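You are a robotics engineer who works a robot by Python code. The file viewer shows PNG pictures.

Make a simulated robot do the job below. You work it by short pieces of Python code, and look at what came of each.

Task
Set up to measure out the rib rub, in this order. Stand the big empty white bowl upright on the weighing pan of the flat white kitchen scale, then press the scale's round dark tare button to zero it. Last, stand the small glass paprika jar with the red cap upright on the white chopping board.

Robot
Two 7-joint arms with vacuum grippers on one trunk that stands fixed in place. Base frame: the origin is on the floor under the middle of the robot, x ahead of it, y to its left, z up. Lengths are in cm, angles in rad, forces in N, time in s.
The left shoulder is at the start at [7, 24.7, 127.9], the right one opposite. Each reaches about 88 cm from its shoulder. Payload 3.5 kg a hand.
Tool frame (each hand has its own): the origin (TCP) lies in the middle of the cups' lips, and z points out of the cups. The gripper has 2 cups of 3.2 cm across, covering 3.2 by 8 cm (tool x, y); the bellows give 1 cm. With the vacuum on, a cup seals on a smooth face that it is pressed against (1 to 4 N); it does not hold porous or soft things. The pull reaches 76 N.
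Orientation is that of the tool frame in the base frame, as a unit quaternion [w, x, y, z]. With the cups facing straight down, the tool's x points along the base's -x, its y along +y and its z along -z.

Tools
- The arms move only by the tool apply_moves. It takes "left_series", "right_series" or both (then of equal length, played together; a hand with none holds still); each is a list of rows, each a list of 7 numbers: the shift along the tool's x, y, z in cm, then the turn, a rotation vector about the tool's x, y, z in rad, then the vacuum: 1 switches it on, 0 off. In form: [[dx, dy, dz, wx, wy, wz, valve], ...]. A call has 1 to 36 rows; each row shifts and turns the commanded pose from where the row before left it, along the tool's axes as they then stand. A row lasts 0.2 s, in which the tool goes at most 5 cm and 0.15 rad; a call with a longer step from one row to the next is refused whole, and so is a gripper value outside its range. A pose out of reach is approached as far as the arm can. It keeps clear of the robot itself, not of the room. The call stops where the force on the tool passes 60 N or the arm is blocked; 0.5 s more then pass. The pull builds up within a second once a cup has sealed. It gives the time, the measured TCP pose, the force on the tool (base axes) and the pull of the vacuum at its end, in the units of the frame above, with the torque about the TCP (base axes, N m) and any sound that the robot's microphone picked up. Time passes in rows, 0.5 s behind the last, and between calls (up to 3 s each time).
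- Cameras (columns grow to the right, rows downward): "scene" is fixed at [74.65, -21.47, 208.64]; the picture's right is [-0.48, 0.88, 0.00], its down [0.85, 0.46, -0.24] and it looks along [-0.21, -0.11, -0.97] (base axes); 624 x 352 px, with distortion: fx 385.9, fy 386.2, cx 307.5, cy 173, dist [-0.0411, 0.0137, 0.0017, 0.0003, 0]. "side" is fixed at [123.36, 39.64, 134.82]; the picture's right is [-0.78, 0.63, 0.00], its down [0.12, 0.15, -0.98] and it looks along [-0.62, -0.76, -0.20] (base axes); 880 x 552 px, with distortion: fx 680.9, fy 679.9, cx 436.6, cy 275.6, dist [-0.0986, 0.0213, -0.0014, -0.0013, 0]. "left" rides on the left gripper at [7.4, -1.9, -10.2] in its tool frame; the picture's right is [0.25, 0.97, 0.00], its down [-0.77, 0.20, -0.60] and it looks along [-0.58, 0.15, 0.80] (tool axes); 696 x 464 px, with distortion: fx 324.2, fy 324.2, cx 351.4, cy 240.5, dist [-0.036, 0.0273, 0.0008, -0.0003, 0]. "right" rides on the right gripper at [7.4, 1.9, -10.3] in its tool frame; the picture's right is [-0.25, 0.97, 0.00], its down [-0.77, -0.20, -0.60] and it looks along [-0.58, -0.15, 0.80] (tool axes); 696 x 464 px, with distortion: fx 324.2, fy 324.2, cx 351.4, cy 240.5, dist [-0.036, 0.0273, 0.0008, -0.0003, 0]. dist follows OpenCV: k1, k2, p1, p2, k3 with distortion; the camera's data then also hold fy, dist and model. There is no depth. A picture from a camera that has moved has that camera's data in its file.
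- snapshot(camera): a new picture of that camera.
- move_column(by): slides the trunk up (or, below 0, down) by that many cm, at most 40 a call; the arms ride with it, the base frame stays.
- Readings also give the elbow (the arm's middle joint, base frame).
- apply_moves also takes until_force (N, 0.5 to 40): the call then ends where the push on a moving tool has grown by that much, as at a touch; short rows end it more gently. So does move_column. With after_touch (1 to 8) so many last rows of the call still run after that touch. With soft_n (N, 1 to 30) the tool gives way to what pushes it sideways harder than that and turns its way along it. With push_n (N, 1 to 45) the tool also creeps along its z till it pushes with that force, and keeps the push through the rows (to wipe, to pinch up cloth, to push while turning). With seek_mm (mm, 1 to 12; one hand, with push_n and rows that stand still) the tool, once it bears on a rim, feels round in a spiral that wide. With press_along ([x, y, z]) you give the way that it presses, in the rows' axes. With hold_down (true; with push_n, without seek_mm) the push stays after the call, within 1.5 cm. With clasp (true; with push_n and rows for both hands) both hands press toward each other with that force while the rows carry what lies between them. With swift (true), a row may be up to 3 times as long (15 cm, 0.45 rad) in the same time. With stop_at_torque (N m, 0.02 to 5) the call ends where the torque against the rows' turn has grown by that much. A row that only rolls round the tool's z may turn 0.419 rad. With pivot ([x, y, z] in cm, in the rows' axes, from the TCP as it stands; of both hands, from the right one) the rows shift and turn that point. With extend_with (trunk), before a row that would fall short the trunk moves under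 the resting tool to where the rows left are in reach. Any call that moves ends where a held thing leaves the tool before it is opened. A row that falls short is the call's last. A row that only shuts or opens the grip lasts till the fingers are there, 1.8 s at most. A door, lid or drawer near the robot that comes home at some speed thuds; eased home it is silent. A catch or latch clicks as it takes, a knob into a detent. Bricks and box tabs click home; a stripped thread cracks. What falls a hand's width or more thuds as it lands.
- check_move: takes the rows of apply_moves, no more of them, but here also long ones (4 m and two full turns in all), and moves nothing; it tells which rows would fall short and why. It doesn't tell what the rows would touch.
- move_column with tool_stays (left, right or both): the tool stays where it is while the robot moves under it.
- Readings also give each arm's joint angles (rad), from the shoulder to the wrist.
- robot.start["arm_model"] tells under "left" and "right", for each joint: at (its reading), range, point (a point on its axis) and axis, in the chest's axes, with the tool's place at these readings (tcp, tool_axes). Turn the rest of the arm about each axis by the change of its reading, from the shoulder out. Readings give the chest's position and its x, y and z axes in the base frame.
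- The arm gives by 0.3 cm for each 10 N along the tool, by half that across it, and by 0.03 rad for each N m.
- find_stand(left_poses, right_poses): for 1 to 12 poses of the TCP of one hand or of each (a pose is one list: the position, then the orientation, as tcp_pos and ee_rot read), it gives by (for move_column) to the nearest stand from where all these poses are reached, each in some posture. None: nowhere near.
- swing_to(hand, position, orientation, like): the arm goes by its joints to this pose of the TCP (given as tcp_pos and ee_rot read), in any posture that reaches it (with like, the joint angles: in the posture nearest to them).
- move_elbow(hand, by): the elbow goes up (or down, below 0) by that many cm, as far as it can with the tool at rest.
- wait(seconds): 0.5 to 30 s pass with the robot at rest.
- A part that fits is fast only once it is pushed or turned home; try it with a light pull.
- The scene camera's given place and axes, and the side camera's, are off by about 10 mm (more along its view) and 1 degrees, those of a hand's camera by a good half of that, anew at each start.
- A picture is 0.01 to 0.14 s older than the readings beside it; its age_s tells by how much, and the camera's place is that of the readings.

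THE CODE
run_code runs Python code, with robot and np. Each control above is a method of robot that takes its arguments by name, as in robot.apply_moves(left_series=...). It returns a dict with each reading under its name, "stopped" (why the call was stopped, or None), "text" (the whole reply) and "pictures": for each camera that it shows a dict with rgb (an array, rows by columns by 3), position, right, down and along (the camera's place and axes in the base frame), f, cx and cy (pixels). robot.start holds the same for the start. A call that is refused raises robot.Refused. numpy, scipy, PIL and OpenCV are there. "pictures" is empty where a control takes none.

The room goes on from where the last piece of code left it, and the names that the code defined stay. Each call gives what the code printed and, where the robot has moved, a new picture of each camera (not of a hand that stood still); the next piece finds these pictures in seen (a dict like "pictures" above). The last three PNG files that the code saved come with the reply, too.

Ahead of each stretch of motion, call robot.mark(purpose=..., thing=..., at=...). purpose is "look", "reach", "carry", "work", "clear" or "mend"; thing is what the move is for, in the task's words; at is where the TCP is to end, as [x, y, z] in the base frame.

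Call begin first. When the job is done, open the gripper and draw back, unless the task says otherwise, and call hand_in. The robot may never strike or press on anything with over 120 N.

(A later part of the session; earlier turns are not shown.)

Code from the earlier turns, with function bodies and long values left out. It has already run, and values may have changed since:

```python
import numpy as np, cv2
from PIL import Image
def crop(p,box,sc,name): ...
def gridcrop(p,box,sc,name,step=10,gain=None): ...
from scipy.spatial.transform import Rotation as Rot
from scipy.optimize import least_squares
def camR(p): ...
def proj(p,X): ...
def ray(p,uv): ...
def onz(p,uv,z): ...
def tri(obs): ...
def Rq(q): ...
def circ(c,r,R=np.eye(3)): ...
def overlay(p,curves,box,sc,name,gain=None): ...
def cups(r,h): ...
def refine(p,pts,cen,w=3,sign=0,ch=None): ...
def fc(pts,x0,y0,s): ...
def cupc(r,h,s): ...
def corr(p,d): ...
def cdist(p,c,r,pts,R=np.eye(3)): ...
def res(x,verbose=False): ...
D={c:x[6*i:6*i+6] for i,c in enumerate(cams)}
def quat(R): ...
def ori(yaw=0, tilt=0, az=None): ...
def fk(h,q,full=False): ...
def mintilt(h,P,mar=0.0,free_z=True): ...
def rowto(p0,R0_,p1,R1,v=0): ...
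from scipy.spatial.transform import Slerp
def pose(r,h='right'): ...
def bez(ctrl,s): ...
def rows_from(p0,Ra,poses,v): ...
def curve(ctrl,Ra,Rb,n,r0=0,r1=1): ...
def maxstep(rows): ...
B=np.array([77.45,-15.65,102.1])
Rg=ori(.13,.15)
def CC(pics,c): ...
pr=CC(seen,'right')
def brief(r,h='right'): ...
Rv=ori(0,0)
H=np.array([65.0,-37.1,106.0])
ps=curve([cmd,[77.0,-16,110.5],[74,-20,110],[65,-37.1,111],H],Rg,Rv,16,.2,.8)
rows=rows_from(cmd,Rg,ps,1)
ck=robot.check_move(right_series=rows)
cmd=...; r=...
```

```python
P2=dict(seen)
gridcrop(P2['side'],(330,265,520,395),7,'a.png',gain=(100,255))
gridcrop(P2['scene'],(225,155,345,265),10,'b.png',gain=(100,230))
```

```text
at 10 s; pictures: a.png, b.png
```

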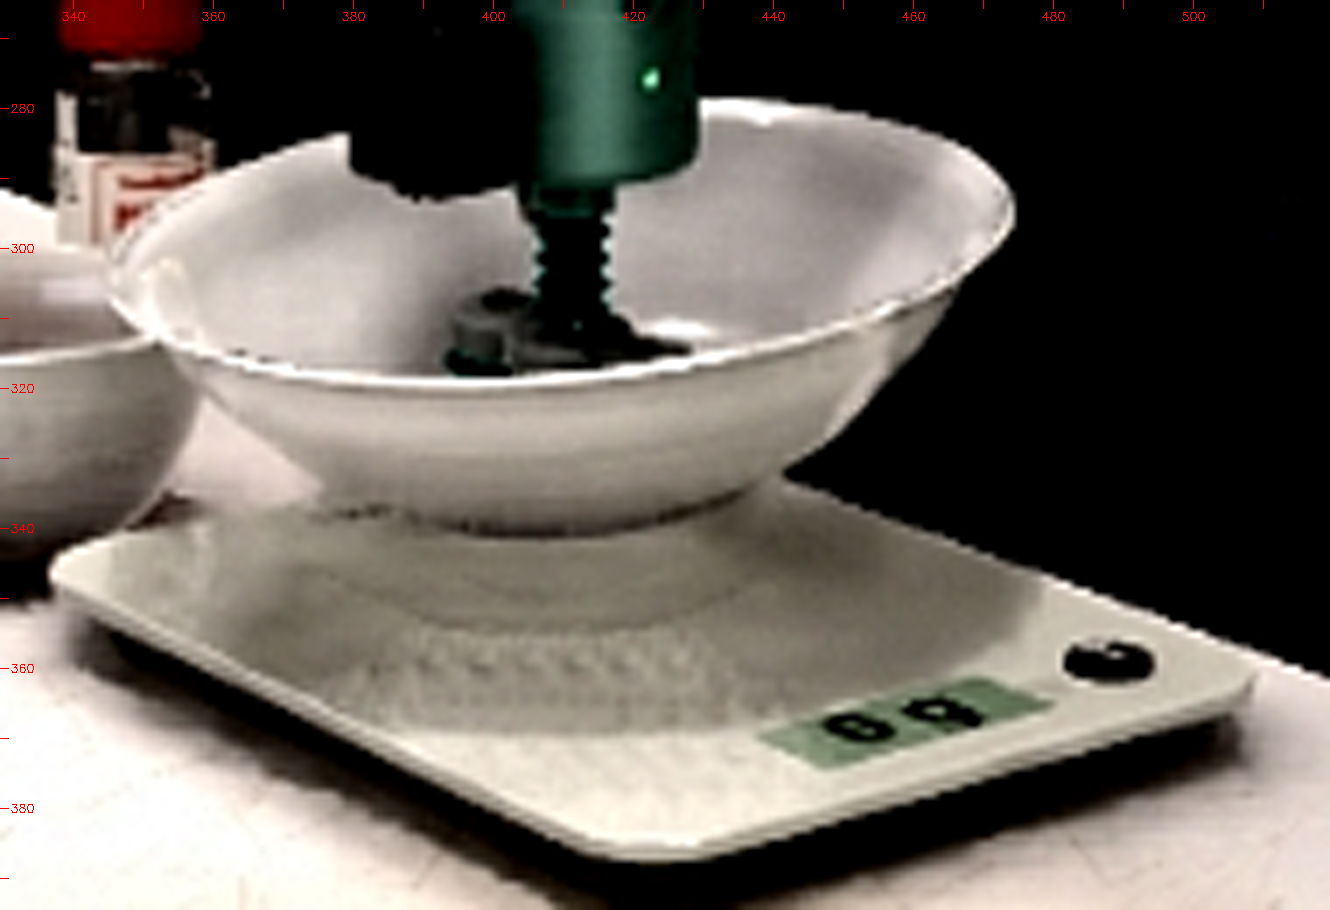

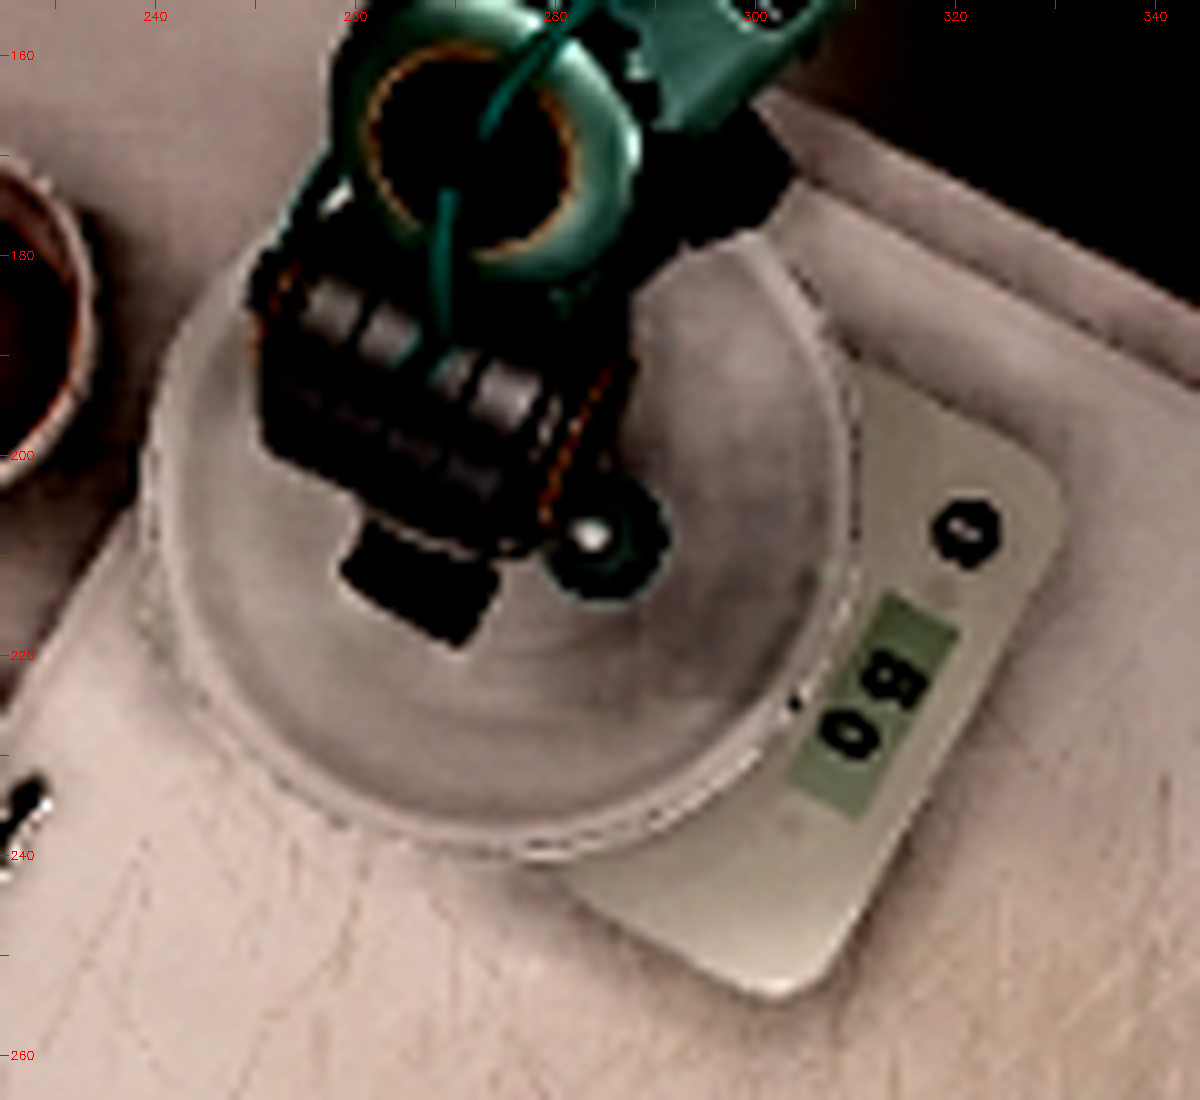

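```python
ro={'side':fc([(107,280),(140,215),(230,170),(330,135),(740,98),(850,110),(950,145),(1000,180),(1017,215),(980,265),(850,322),(700,365),(500,389),(330,383),(200,355),(135,322)],330,265,7),
'scene':fc([(215,268),(165,360),(140,480),(165,620),(240,755),(340,822),(530,862),(700,820),(800,715),(852,600),(860,450),(828,320),(775,240)],225,155,10)}
def rimfit(P,ro,y0):
    s=least_squares(lambda y:np.concatenate([cdist(CC(P,c),y[:3],9.4,p,Rot.from_rotvec([y[3],y[4],0]).as_matrix()) for c,p in ro.items()]),y0); return s
s=rimfit(P2,ro,[65.3,-37.1,110.5,0,.1]);print(np.round(s.x,3).tolist(),s.fun)
n=Rot.from_rotvec([s.x[3],s.x[4],0]).apply([0,0,1]);print('foot',s.x[:3]-5.4*n,'floor',s.x[:3]-4.5*n)
```

```text
[65.43, -37.065, 110.995, -0.01, 0.105] [-0.29  0.19 -0.36  0.06  0.04  0.21 -0.49 -0.31  0.73  0.18 -0.95 -0.15  0.36  0.33  0.08 -0.13  1.12  0.81  0.54 -0.12  0.43 -0.21  0.05  1.45  0.53  0.04
 -0.5   0.35  0.73]
foot [ 64.86 -37.12 105.63] floor [ 64.96 -37.11 106.52]
at 10 s; pictures: none, as the robot has not moved
```

```python
Rp=Rot.from_rotvec([.01,-.105,0]).as_matrix()@Rv
sl=Slerp([0,1],Rot.from_matrix([Rv,Rp]))
ps=[(cmd+[0,0,-dz],sl(min(1,i/3)).as_matrix()) for i,dz in enumerate([.4,.8,1.2,1.6,1.9,2.1,2.3,2.5,2.7,2.9,3.1,3.3],1)]
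robot.mark(purpose='carry',thing='big empty white bowl',at=[65.0,-37.1,103.6])
r=robot.apply_moves(right_series=rows_from(cmd,Rv,ps,1),until_force=4);brief(r)
```

```text
t 12.9 stopped stopped in row 11 (right hand): the force on the tool changed by as much as was asked; the commanded pose now lies on the row's line, as far along as the tool got pos [65.05, -37.05, 103.72] rot [0.052, 0.0, 0.999, 0.003] F [1.5, -0.1, -2.2] T [-0.03, 0.09, -0.04] pull 75.3
at 13 s; pictures: scene, right, side
```

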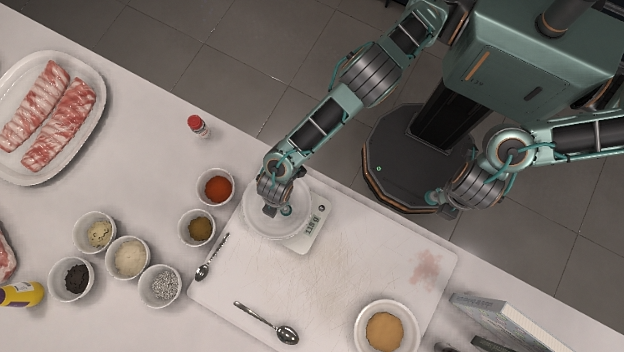

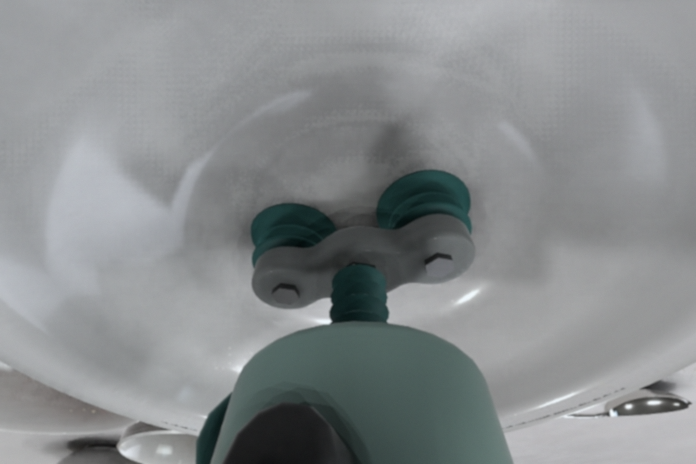

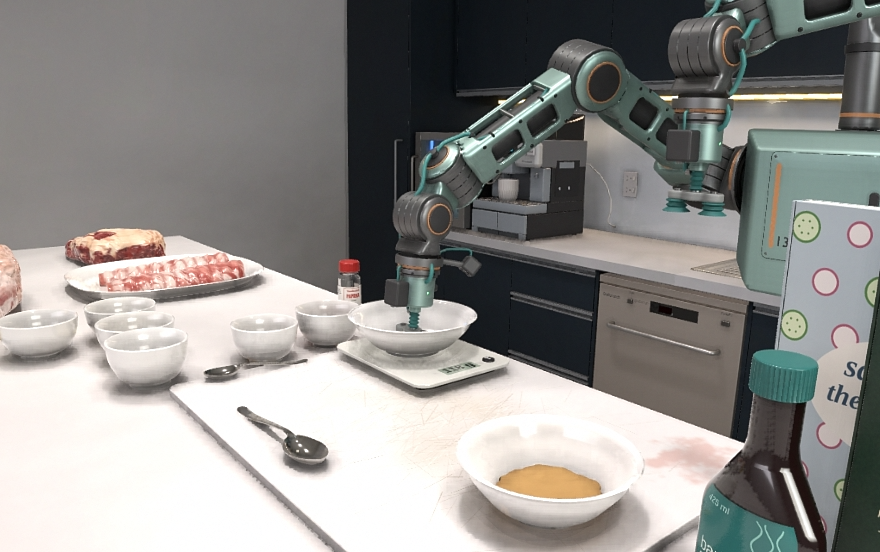

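```python
robot.mark(purpose='clear',thing='big empty white bowl',at=[65.0,-37.1,103.7])
r=robot.apply_moves(right_series=[[0,0,0,0,0,0,0]]*2);brief(r)
cmd=np.array([65.0,-37.1,103.7])
BT=np.array([59.46,-26.54,103.36])
Rb=Rot.from_rotvec([.1,0,0]).as_matrix()@Rv
lip=np.array([0,-3.7,0]);print(Rb@lip)
Tb=BT-Rb@lip; Hb=Tb+[0,0,2.2];print(Tb)
ps=curve([cmd,[65,-37.1,114],[64.5,-36,114.5],Hb+[0,0,9.5],Hb+[0,0,8],Hb],Rp,Rb,16,.15,.8)
# clearance of both cups from the bowl's rim along the way
rim=circ([65,-37.1,108.55],9.4)
print([round(min(np.linalg.norm(np.concatenate([circ(p+R@np.array([0,s*2.4,0]),1.6,R) for s in(-1,1)])[:,None]-rim[None],axis=2).min(),99),1) for p,R in ps])
print(np.array([p for p,_ in ps]))
rows=rows_from(cmd,Rp,ps,0);print(maxstep(rows))
```

```text
t 14.0 stopped None pos [65.07, -37.06, 103.71] rot [0.052, 0.0, 0.999, 0.003] F [0.6, -0.5, 0.7] T [0.03, 0.03, -0.01] pull 0.1
[ 0.   -3.68 -0.37]
[ 59.46 -22.86 103.73]
[np.float64(6.8), np.float64(6.2), np.float64(5.6), np.float64(5.1), np.float64(4.9), np.float64(4.9), np.float64(5.1), np.float64(5.4), np.float64(5.4), np.float64(4.7), np.float64(3.6), np.float64(2.5), np.float64(2.0), np.float64(2.5), np.float64(3.2), np.float64(3.7)]
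[[ 65.   -37.1  104.34]
 [ 64.99 -37.08 105.39]
 [ 64.96 -37.02 106.81]
 [ 64.88 -36.8  108.55]
 [ 64.64 -36.21 110.48]
 [ 64.12 -34.89 112.24]
 [ 63.35 -32.91 113.38]
 [ 62.46 -30.64 113.93]
 [ 61.56 -28.3  114.01]
 [ 60.7  -26.08 113.58]
 [ 59.99 -24.25 112.48]
 [ 59.61 -23.26 110.76]
 [ 59.49 -22.94 109.03]
 [ 59.46 -22.87 107.62]
 [ 59.46 -22.86 106.57]
 [ 59.46 -22.86 105.93]]
(np.float64(2.503064761909382), np.float64(0.01888500350872502))
at 14 s; pictures: scene, right, side
```

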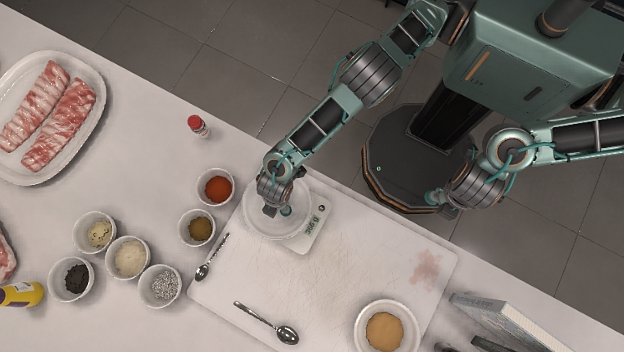

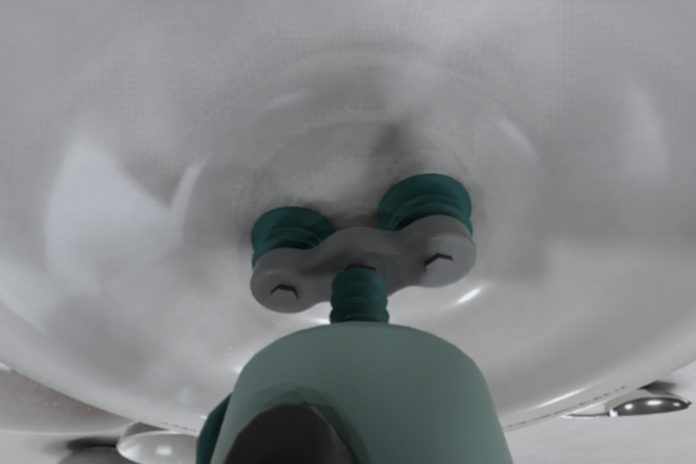

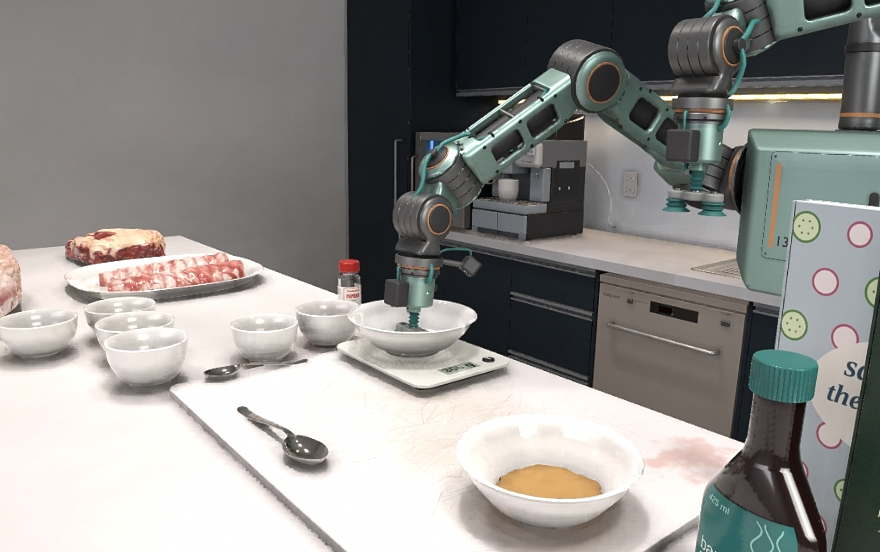

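```python
ck=robot.check_move(right_series=rows);print(ck['text'])
if 'every row' in ck['text']:
    robot.mark(purpose='reach',thing='round dark tare button',at=[float(a) for a in Hb])
    r=robot.apply_moves(right_series=rows);brief(r);cmd=Hb.copy()
    P3={c:robot.snapshot(camera=c)['pictures'][c] for c in('right','scene','side')}
    overlay(CC(P3,'right'),[circ(BT,.9)]+cups(r,'right'),(130,60,500,300),3,'a.png')
    overlay(CC(P3,'side'),[circ(BT,.9),circ([65,-37.1,108.55],9.4)]+cups(r,'right'),(330,265,560,395),6,'b.png')
```

```text
every row is in reach
t 17.6 stopped None pos [59.52, -22.81, 105.83] rot [0.001, 0.001, 0.999, 0.049] F [0.1, 0.6, -0.1] T [-0.02, 0.0, -0.02] pull 0.1
at 18 s; pictures: scene, right, side, a.png, b.png
```

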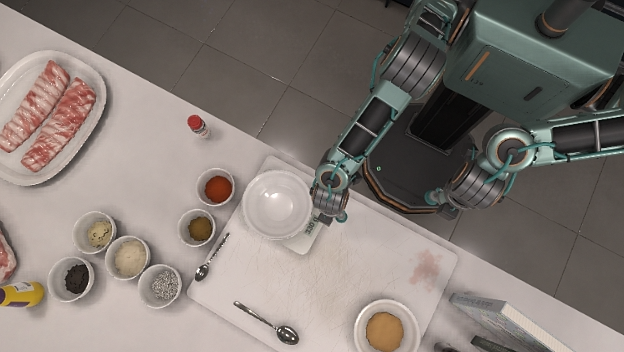

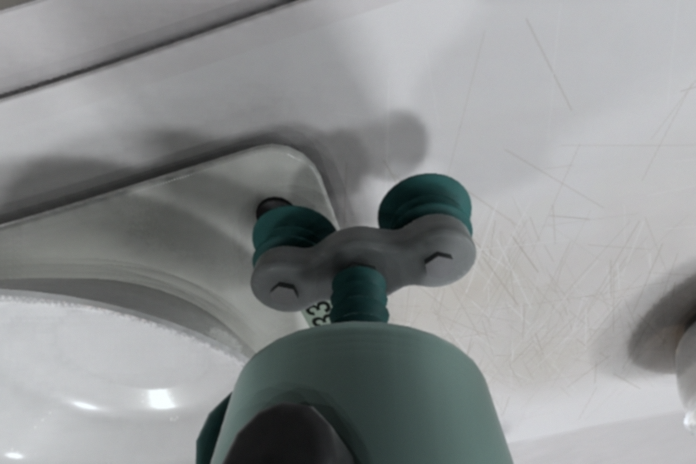

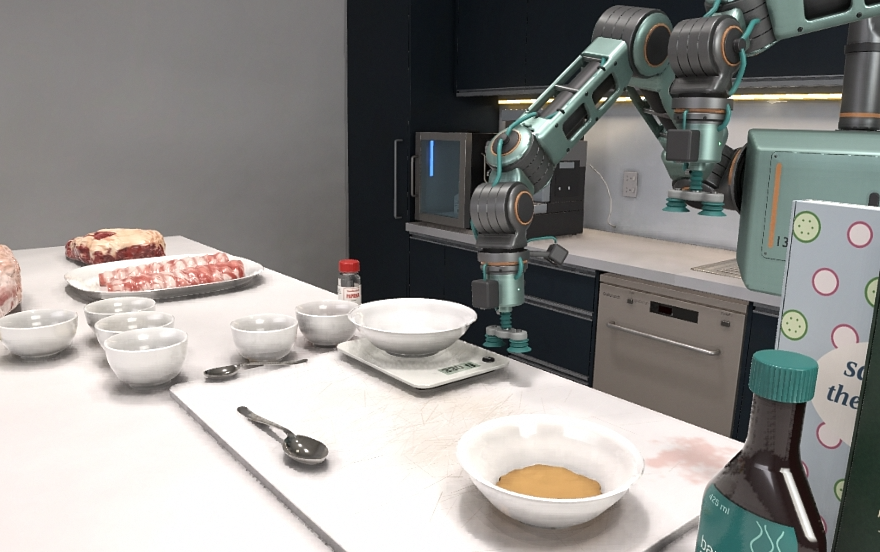

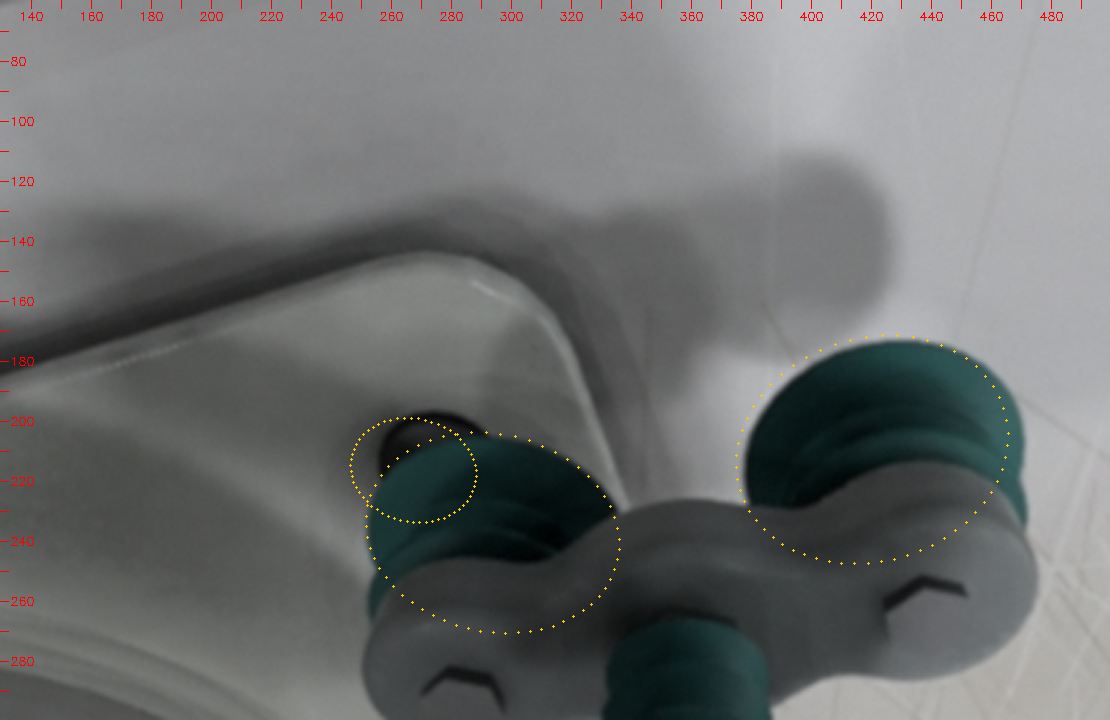

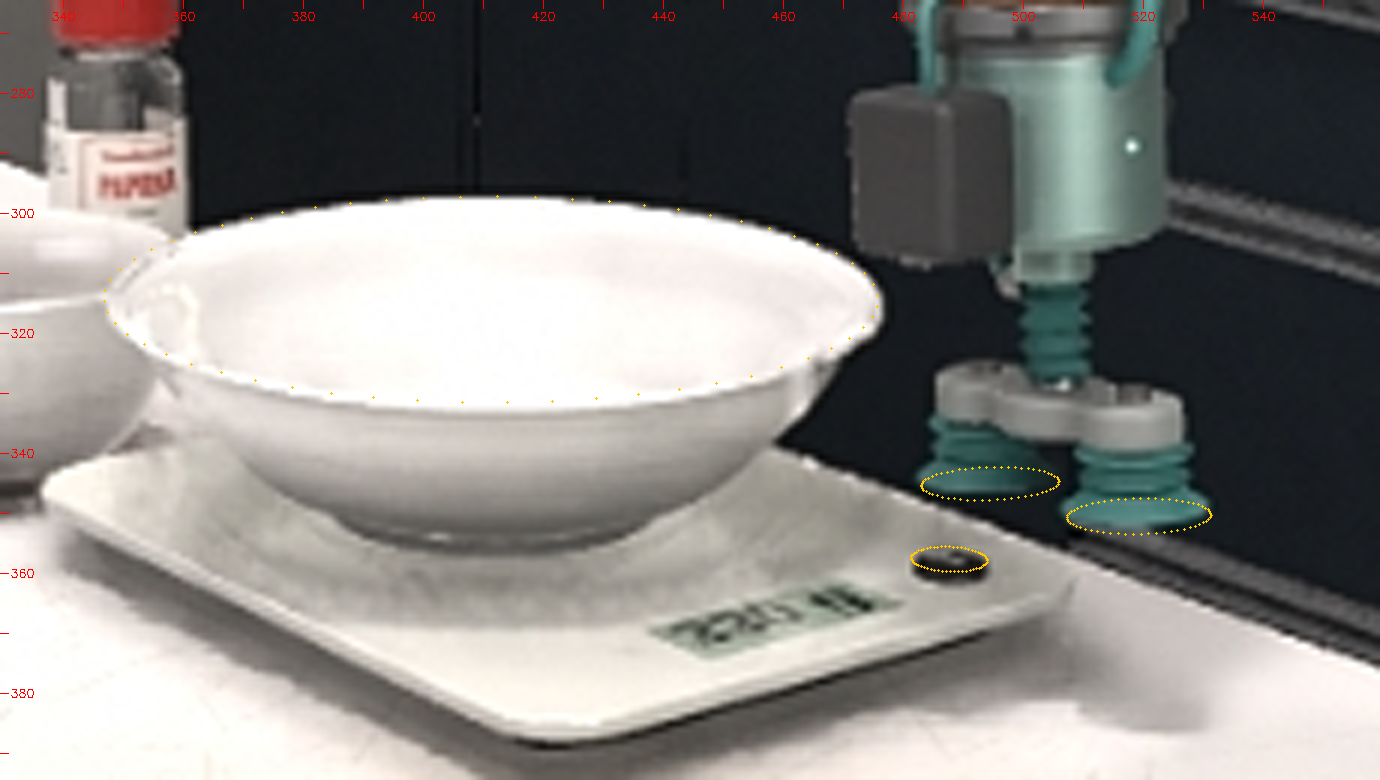

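```python
ps=[(cmd+[0,.25*min(1,i/3),-dz],Rb) for i,dz in enumerate([.5,1.0,1.4,1.75,2.0,2.2,2.4,2.55,2.7,2.85,3.0,3.15,3.3,3.45],1)]
rows=rows_from(cmd,Rb,ps,0)
up=lambda d,R,v=0:[float(a) for a in R.T@np.array([0,0,d])]+[0,0,0,v]
rows+=[up(.6,Rb),up(1.0,Rb),up(1.0,Rb)]
robot.mark(purpose='work',thing='round dark tare button',at=[float(a) for a in Tb+[0,.25,-.3]])
r=robot.apply_moves(right_series=rows,until_force=5,after_touch=3);print(r['text'])
P4={c:robot.snapshot(camera=c)['pictures'][c] for c in('right','scene','side','left')}
gridcrop(P4['side'],(400,300,540,395),8,'a.png')
gridcrop(P4['left'],(0,100,200,260),6,'b.png')
```

```text
time_s: 21.9
left_tcp_pos: [49.08, -2.58, 125.89]
left_ee_rot: [0.0, 0.0, 1.0, -0.001]
left_force: [-0.5, 1.1, -0.5]
left_ft_torque: [0.0, 0.03, 0.01]
left_pull: 0.2
left_joint angles: [2.541, -0.101, 0.918, 1.522, 0.826, -0.997, 0.113]
left_elbow: [28.69, 18.57, 156.05]
right_tcp_pos: [59.51, -22.63, 105.21]
right_ee_rot: [0.001, 0.001, 0.999, 0.049]
right_force: [-0.3, -0.1, -0.4]
right_ft_torque: [0.01, 0.03, 0.01]
right_pull: 0.0
right_joint angles: [2.251, -0.091, -0.168, 1.592, -0.361, -0.639, 0.187]
right_elbow: [36.46, -21.79, 147.95]
right joints allow a turn about the tool's z of: [3.491, -2.618]
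trunk travel left (down, up): [-77.5, 6.5]
chest position: [-0.06, 0.05, 127.97]
chest axes: [[1.0, 0.0, -0.0001], [0.0, 1.0, 0.0], [0.0001, 0.0, 1.0]]
at 22 s; pictures: scene, right, side, a.png, b.png
```

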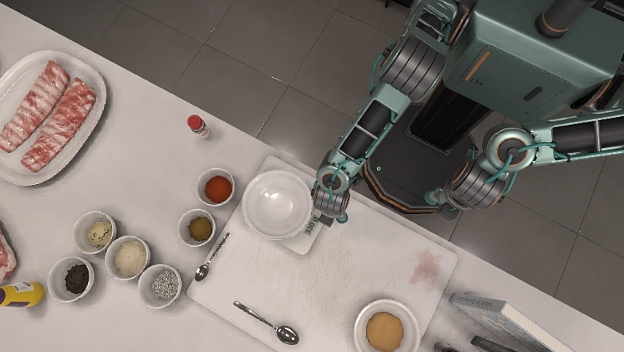

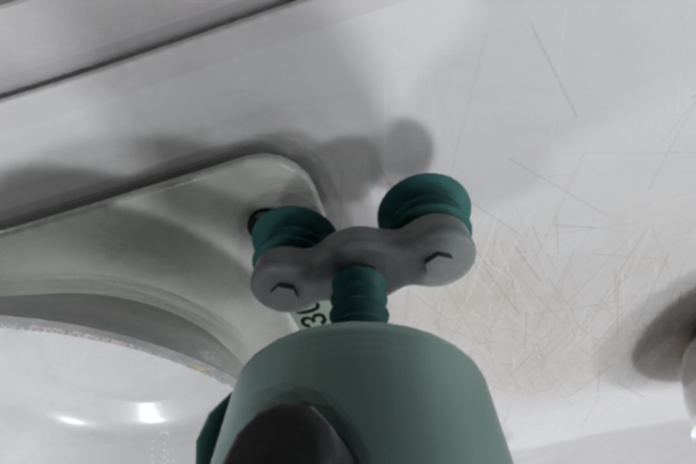

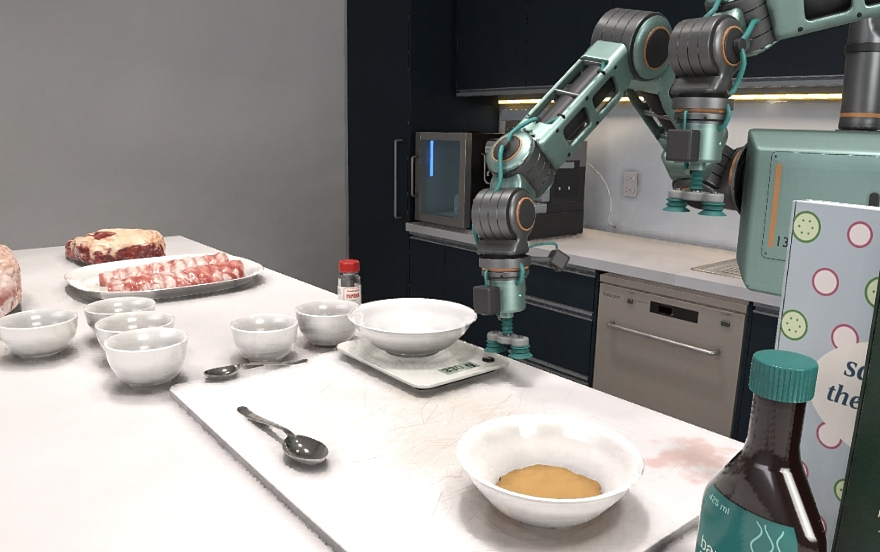

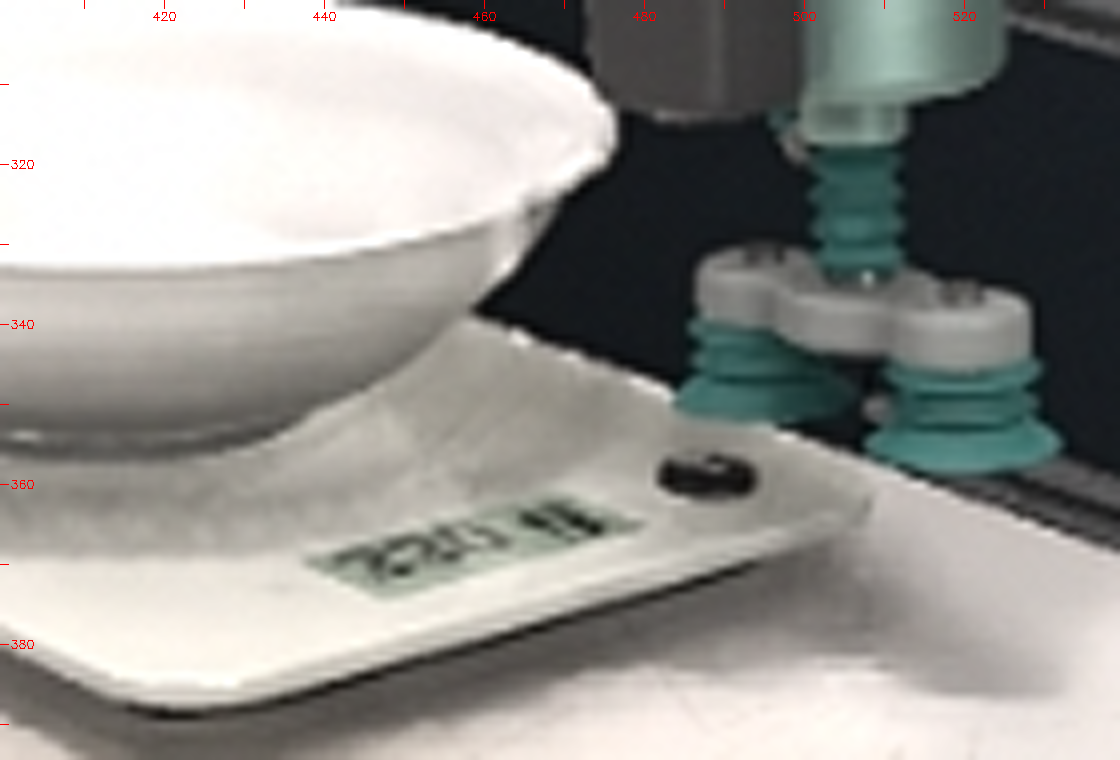

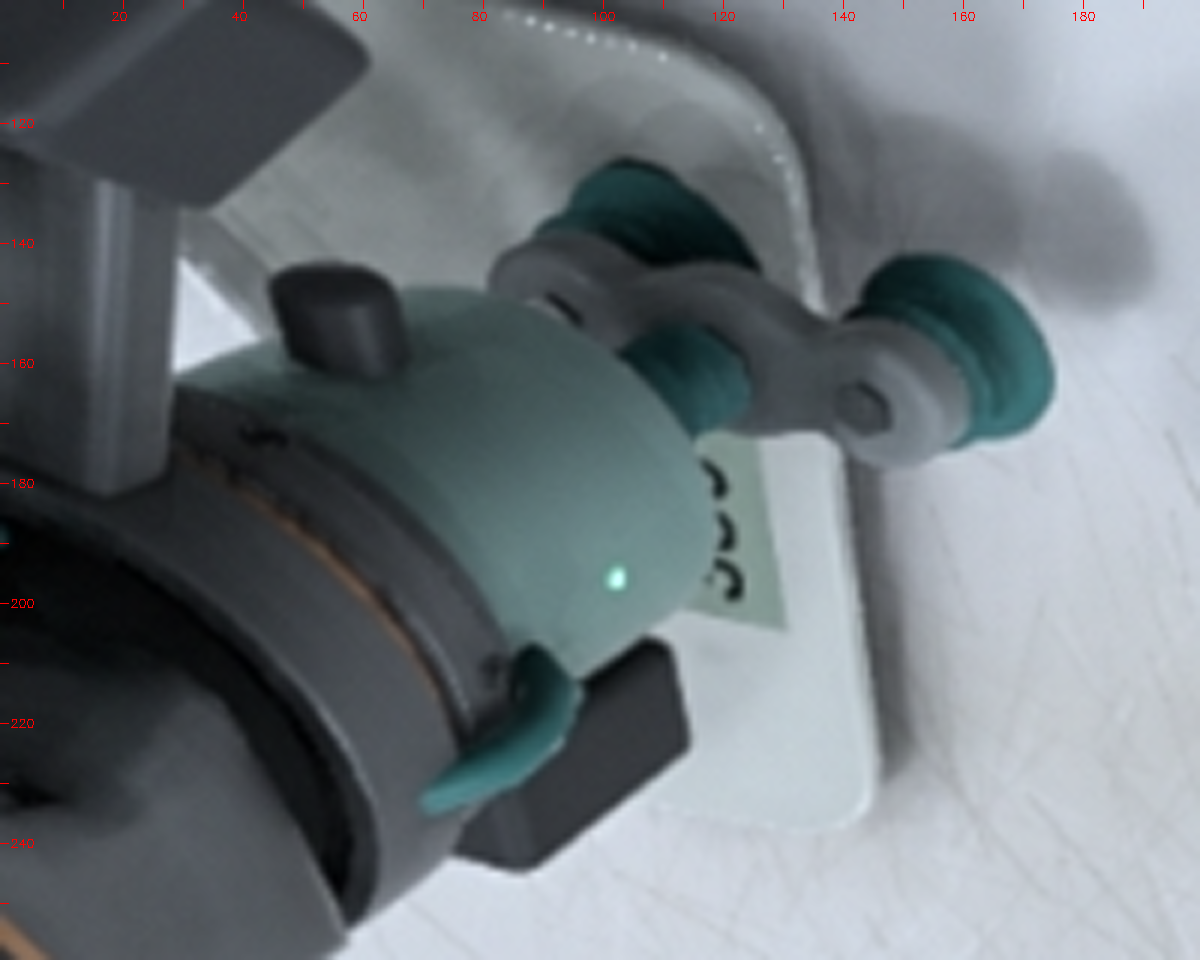

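```python
P4={c:robot.snapshot(camera=c)['pictures'][c] for c in('right','scene','side','left')}
overlay(CC(P4,'right'),[circ(BT,.9)]+cups(r,'right'),(200,130,400,340),5,'a.png')
gridcrop(P4['side'],(400,300,540,395),8,'b.png')
print(r.keys(), r['stopped'])
```

```text
dict_keys(['stopped', 'text', 'time_s', 'left_tcp_pos', 'left_ee_rot', 'left_force', 'left_ft_torque', 'left_pull', 'left_joint angles', 'left_elbow', 'right_tcp_pos', 'right_ee_rot', 'right_force', 'right_ft_torque', 'right_pull', 'right_joint angles', 'right_elbow', "right joints allow a turn about the tool's z of", 'trunk travel left (down, up)', 'chest position', 'chest axes', 'pictures']) None
at 22 s; pictures: a.png, b.png
```

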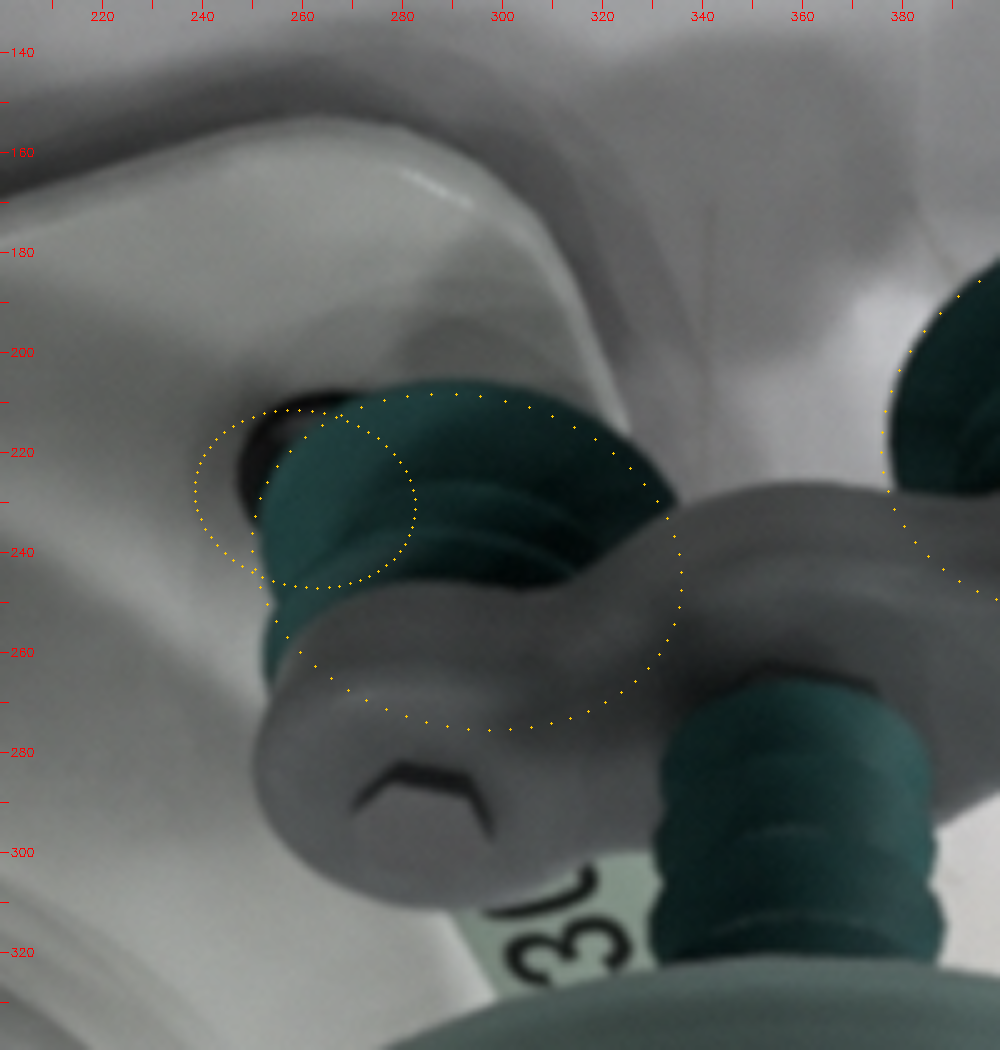

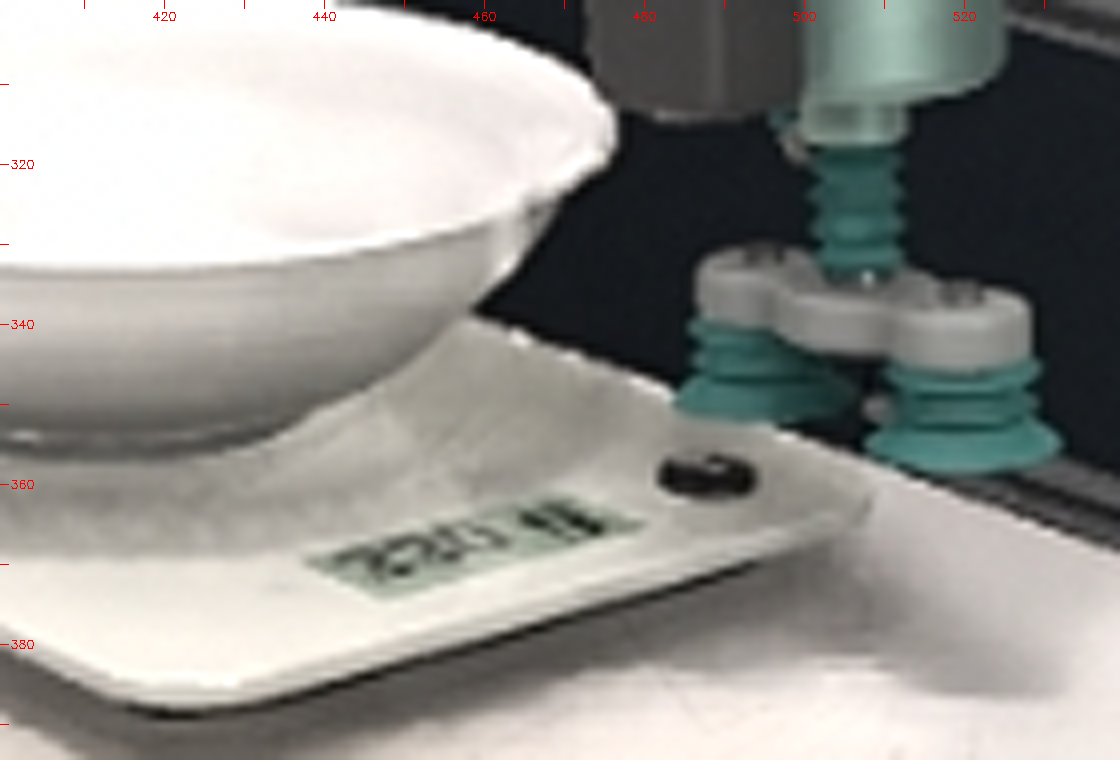

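```python
cmd=Hb+[0,.25,-3.45+2.6]
BT2=np.array([59.42,-26.3,103.36])
Rb2=Rot.from_rotvec([.2,0,0]).as_matrix()@Rv
Tb2=BT2-Rb2@np.array([0,-3.6,0]);print(cmd,Tb2)
sl=Slerp([0,1],Rot.from_matrix([Rb,Rb2]))
zs=[104.8,104.45,104.1,103.8,103.5,103.25,103.0,102.8,102.6,102.4,102.2,102.0,101.8,101.6]
ps=[(np.r_[cmd[:2]+(Tb2-cmd)[:2]*min(1,i/2),z],sl(min(1,i/2)).as_matrix()) for i,z in enumerate(zs,1)]
robot.mark(purpose='work',thing='round dark tare button',at=[float(Tb2[0]),float(Tb2[1]),102.8])
rb=robot.apply_moves(right_series=rows_from(cmd,Rb,ps,0),until_force=7)
robot.mark(purpose='clear',thing='round dark tare button',at=[float(Tb2[0]),float(Tb2[1]),rb['right_tcp_pos'][2]+3.2])
r=robot.apply_moves(right_series=[up(.8,Rb2),up(1.2,Rb2),up(1.2,Rb2)])
print(rb['text']);brief(r);print(rb['pictures'].keys())
if 'side' in rb['pictures']:
    gridcrop(rb['pictures']['side'],(400,300,540,395),8,'a.png'); Image.fromarray(rb['pictures']['right']['rgb']).save('b.png')
gridcrop(robot.snapshot(camera='side')['pictures']['side'],(400,300,540,395),8,'c.png')
```

```text
[ 59.46 -22.61 105.08] [ 59.42 -22.77 104.08]
time_s: 25.4
left_tcp_pos: [48.88, -2.58, 125.97]
left_ee_rot: [0.0, 0.0, 1.0, -0.001]
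left_force: [-0.8, -0.9, 0.0]
left_ft_torque: [0.03, 0.02, 0.03]
left_pull: 0.1
left_joint angles: [2.541, -0.101, 0.918, 1.522, 0.826, -0.997, 0.113]
left_elbow: [28.69, 18.57, 156.05]
right_tcp_pos: [59.59, -22.65, 102.21]
right_ee_rot: [0.001, 0.001, 0.996, 0.094]
right_force: [-0.8, 1.4, 6.2]
right_ft_torque: [-0.15, 0.0, 0.0]
right_pull: 0.1
right_joint angles: [2.182, -0.021, -0.152, 1.567, -0.396, -0.595, 0.159]
right_elbow: [38.03, -24.51, 145.85]
right joints allow a turn about the tool's z of: [3.665, -3.491]
trunk travel left (down, up): [-77.5, 6.5]
chest position: [0.01, -0.0, 127.9]
chest axes: [[1.0, 0.0, 0.0005], [0.0, 1.0, -0.0004], [-0.0005, 0.0004, 1.0]]
heard: click
stopped in row 14 (right hand): the force on the tool changed by as much as was asked; the commanded pose now lies on the row's line, as far along as the tool got
t 26.4 stopped None pos [59.38, -22.84, 105.19] rot [0.0, 0.0, 0.995, 0.098] F [0.4, -0.2, -0.4] T [0.03, -0.04, -0.01] pull 0.1
dict_keys([])
at 26 s; pictures: scene, right, side, c.png
```

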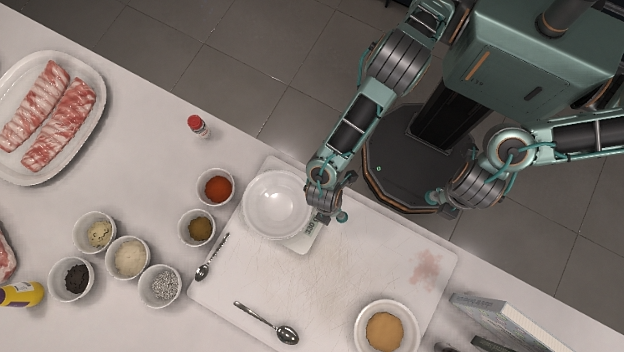

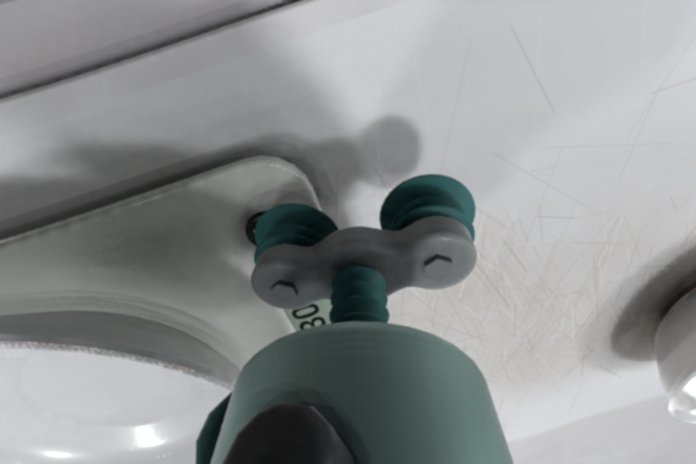

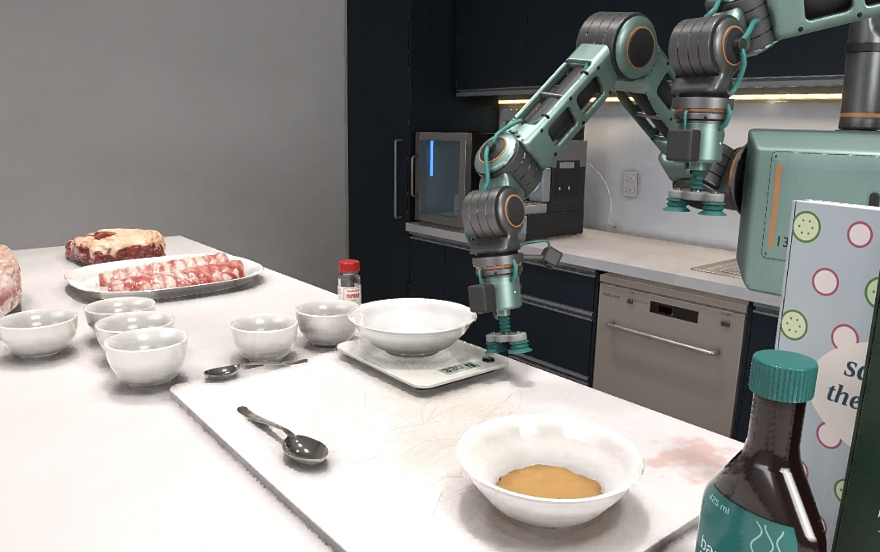

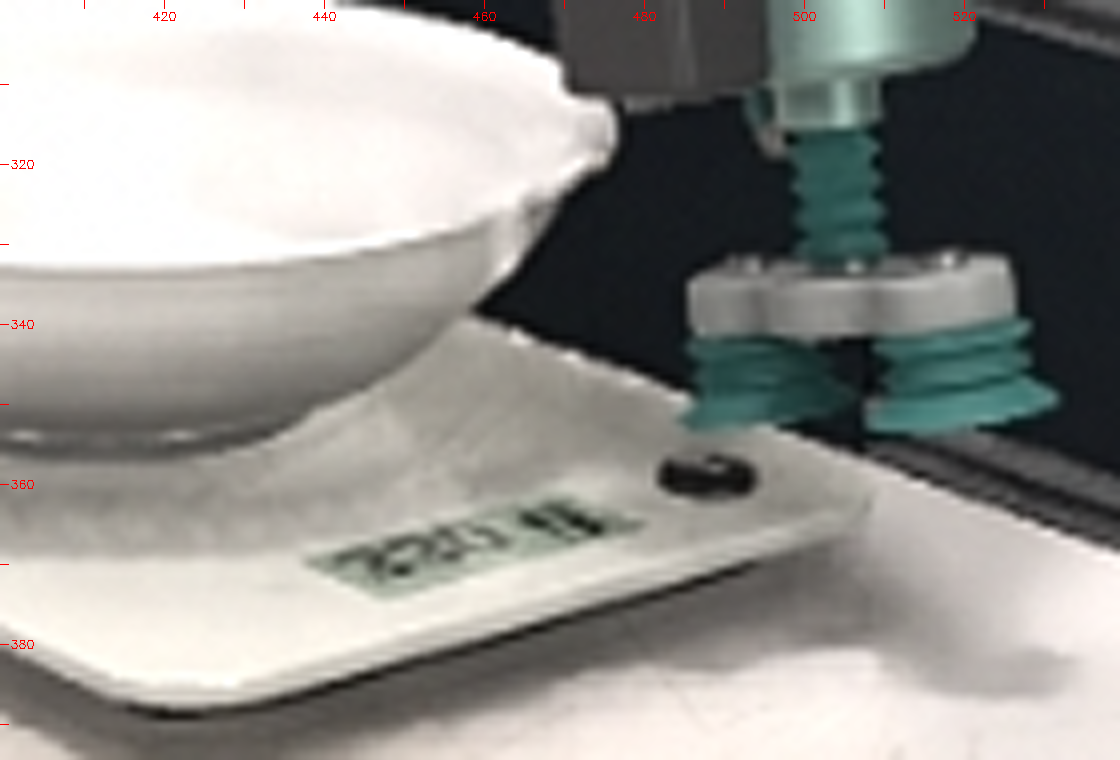

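```python
r=robot.wait(seconds=1.0);brief(r)
gridcrop(robot.snapshot(camera='side')['pictures']['side'],(400,300,540,395),8,'c.png')
```

```text
t 27.4 stopped None pos [59.4, -22.85, 105.17] rot [0.0, 0.0, 0.995, 0.098] F [0.1, -0.2, -0.7] T [-0.03, -0.01, 0.04] pull 0.1
at 27 s; pictures: scene, side, c.png
```

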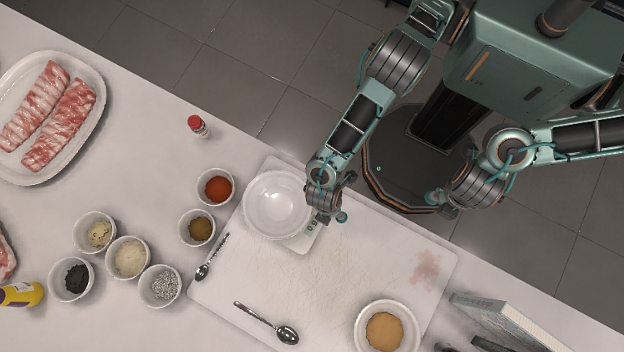

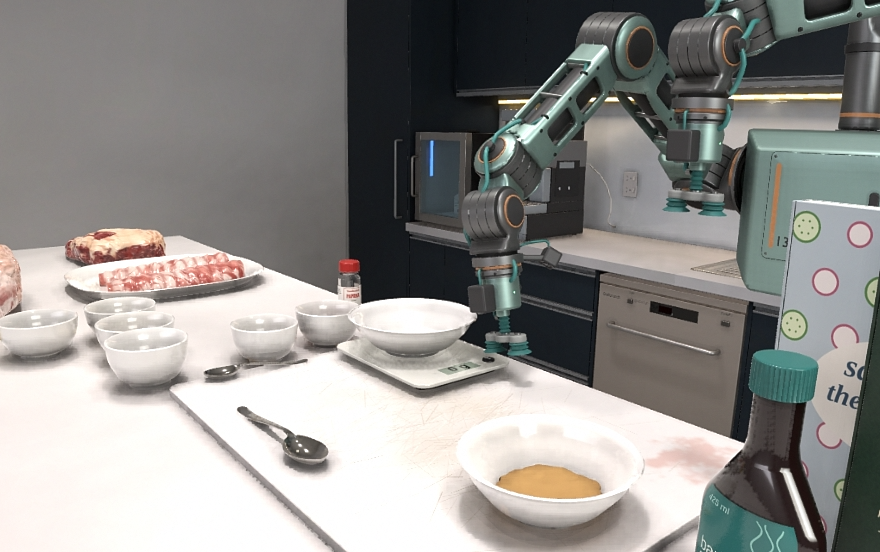

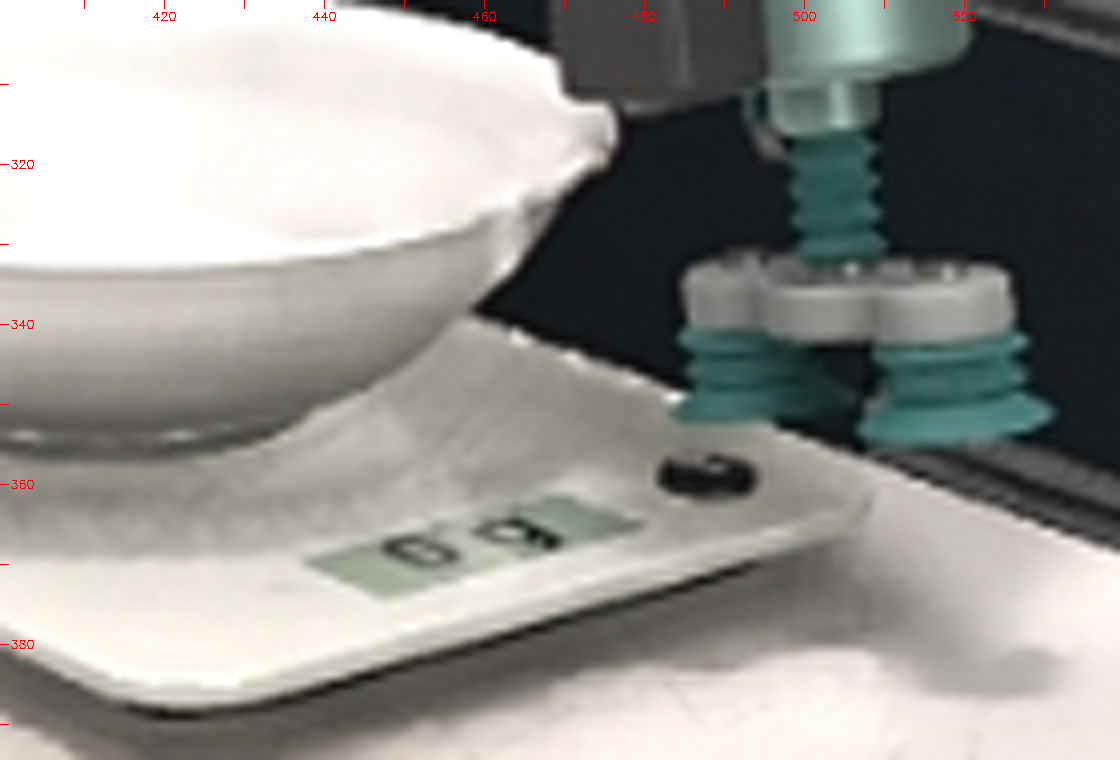

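```python
cmd=np.array([59.42,-22.8,105.2])
J=np.array([56.09,-68.42,110.44])
cupT=np.array([0,2.4,0])
Rj=ori(0,0)
Hj=J-Rj@cupT+[0,0,4]
ps=curve([cmd,[59.2,-21.8,119],[58,-22,119],[56.1,-70.8,121],Hj],Rb2,Rj,19,0.0,.5)
print([float(round(np.linalg.norm(np.concatenate([circ(p+R@np.array([0,s*2.4,0]),1.6,R) for s in(-1,1)])[:,None]-rim[None],axis=2).min(),1)) for p,R in ps])
print(np.array([p for p,_ in ps]))
rows=rows_from(cmd,Rb2,ps,0);print(maxstep(rows))
ck=robot.check_move(right_series=rows);print(ck['text'])
if 'every row' in ck['text'] and maxstep(rows)[0]<5:
    robot.mark(purpose='reach',thing='paprika jar with the red cap',at=[float(a) for a in J-Rj@cupT])
    r=robot.apply_moves(right_series=rows);brief(r);cmd=Hj.copy()
    P5={c:robot.snapshot(camera=c)['pictures'][c] for c in('right','scene','side')}
    overlay(CC(P5,'right'),[circ(J,1.9)]+cups(r,'right'),(300,50,520,270),5,'a.png')
    overlay(CC(P5,'side'),[circ(J,1.9)]+cups(r,'right'),(300,200,400,310),9,'b.png')
```

```text
[3.8, 2.7, 2.6, 4.1, 6.2, 7.9, 9.0, 9.6, 10.0, 10.2, 10.3, 11.4, 13.2, 15.5, 17.7, 19.7, 21.3, 22.2, 22.4]
[[ 59.4  -22.73 106.26]
 [ 59.36 -22.64 107.91]
 [ 59.27 -22.66 110.12]
 [ 59.08 -23.26 112.77]
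 [ 58.78 -25.26 115.21]
 [ 58.45 -28.48 116.77]
 [ 58.14 -32.29 117.71]
 [ 57.85 -36.42 118.27]
 [ 57.58 -40.72 118.6 ]
 [ 57.32 -45.08 118.75]
 [ 57.09 -49.4  118.75]
 [ 56.87 -53.57 118.63]
 [ 56.68 -57.5  118.39]
 [ 56.51 -61.09 118.04]
 [ 56.37 -64.26 117.58]
 [ 56.25 -66.93 117.  ]
 [ 56.17 -69.02 116.28]
 [ 56.11 -70.4  115.39]
 [ 56.09 -70.82 114.44]]
(np.float64(4.371940755342936), np.float64(0.029699079145006847))
every row is in reach
t 31.7 stopped None pos [56.18, -70.78, 114.4] rot [0.0, 0.001, 1.0, 0.0] F [0.6, -0.4, 0.0] T [0.02, 0.0, -0.01] pull 0.0
at 32 s; pictures: scene, right, side, a.png, b.png
```

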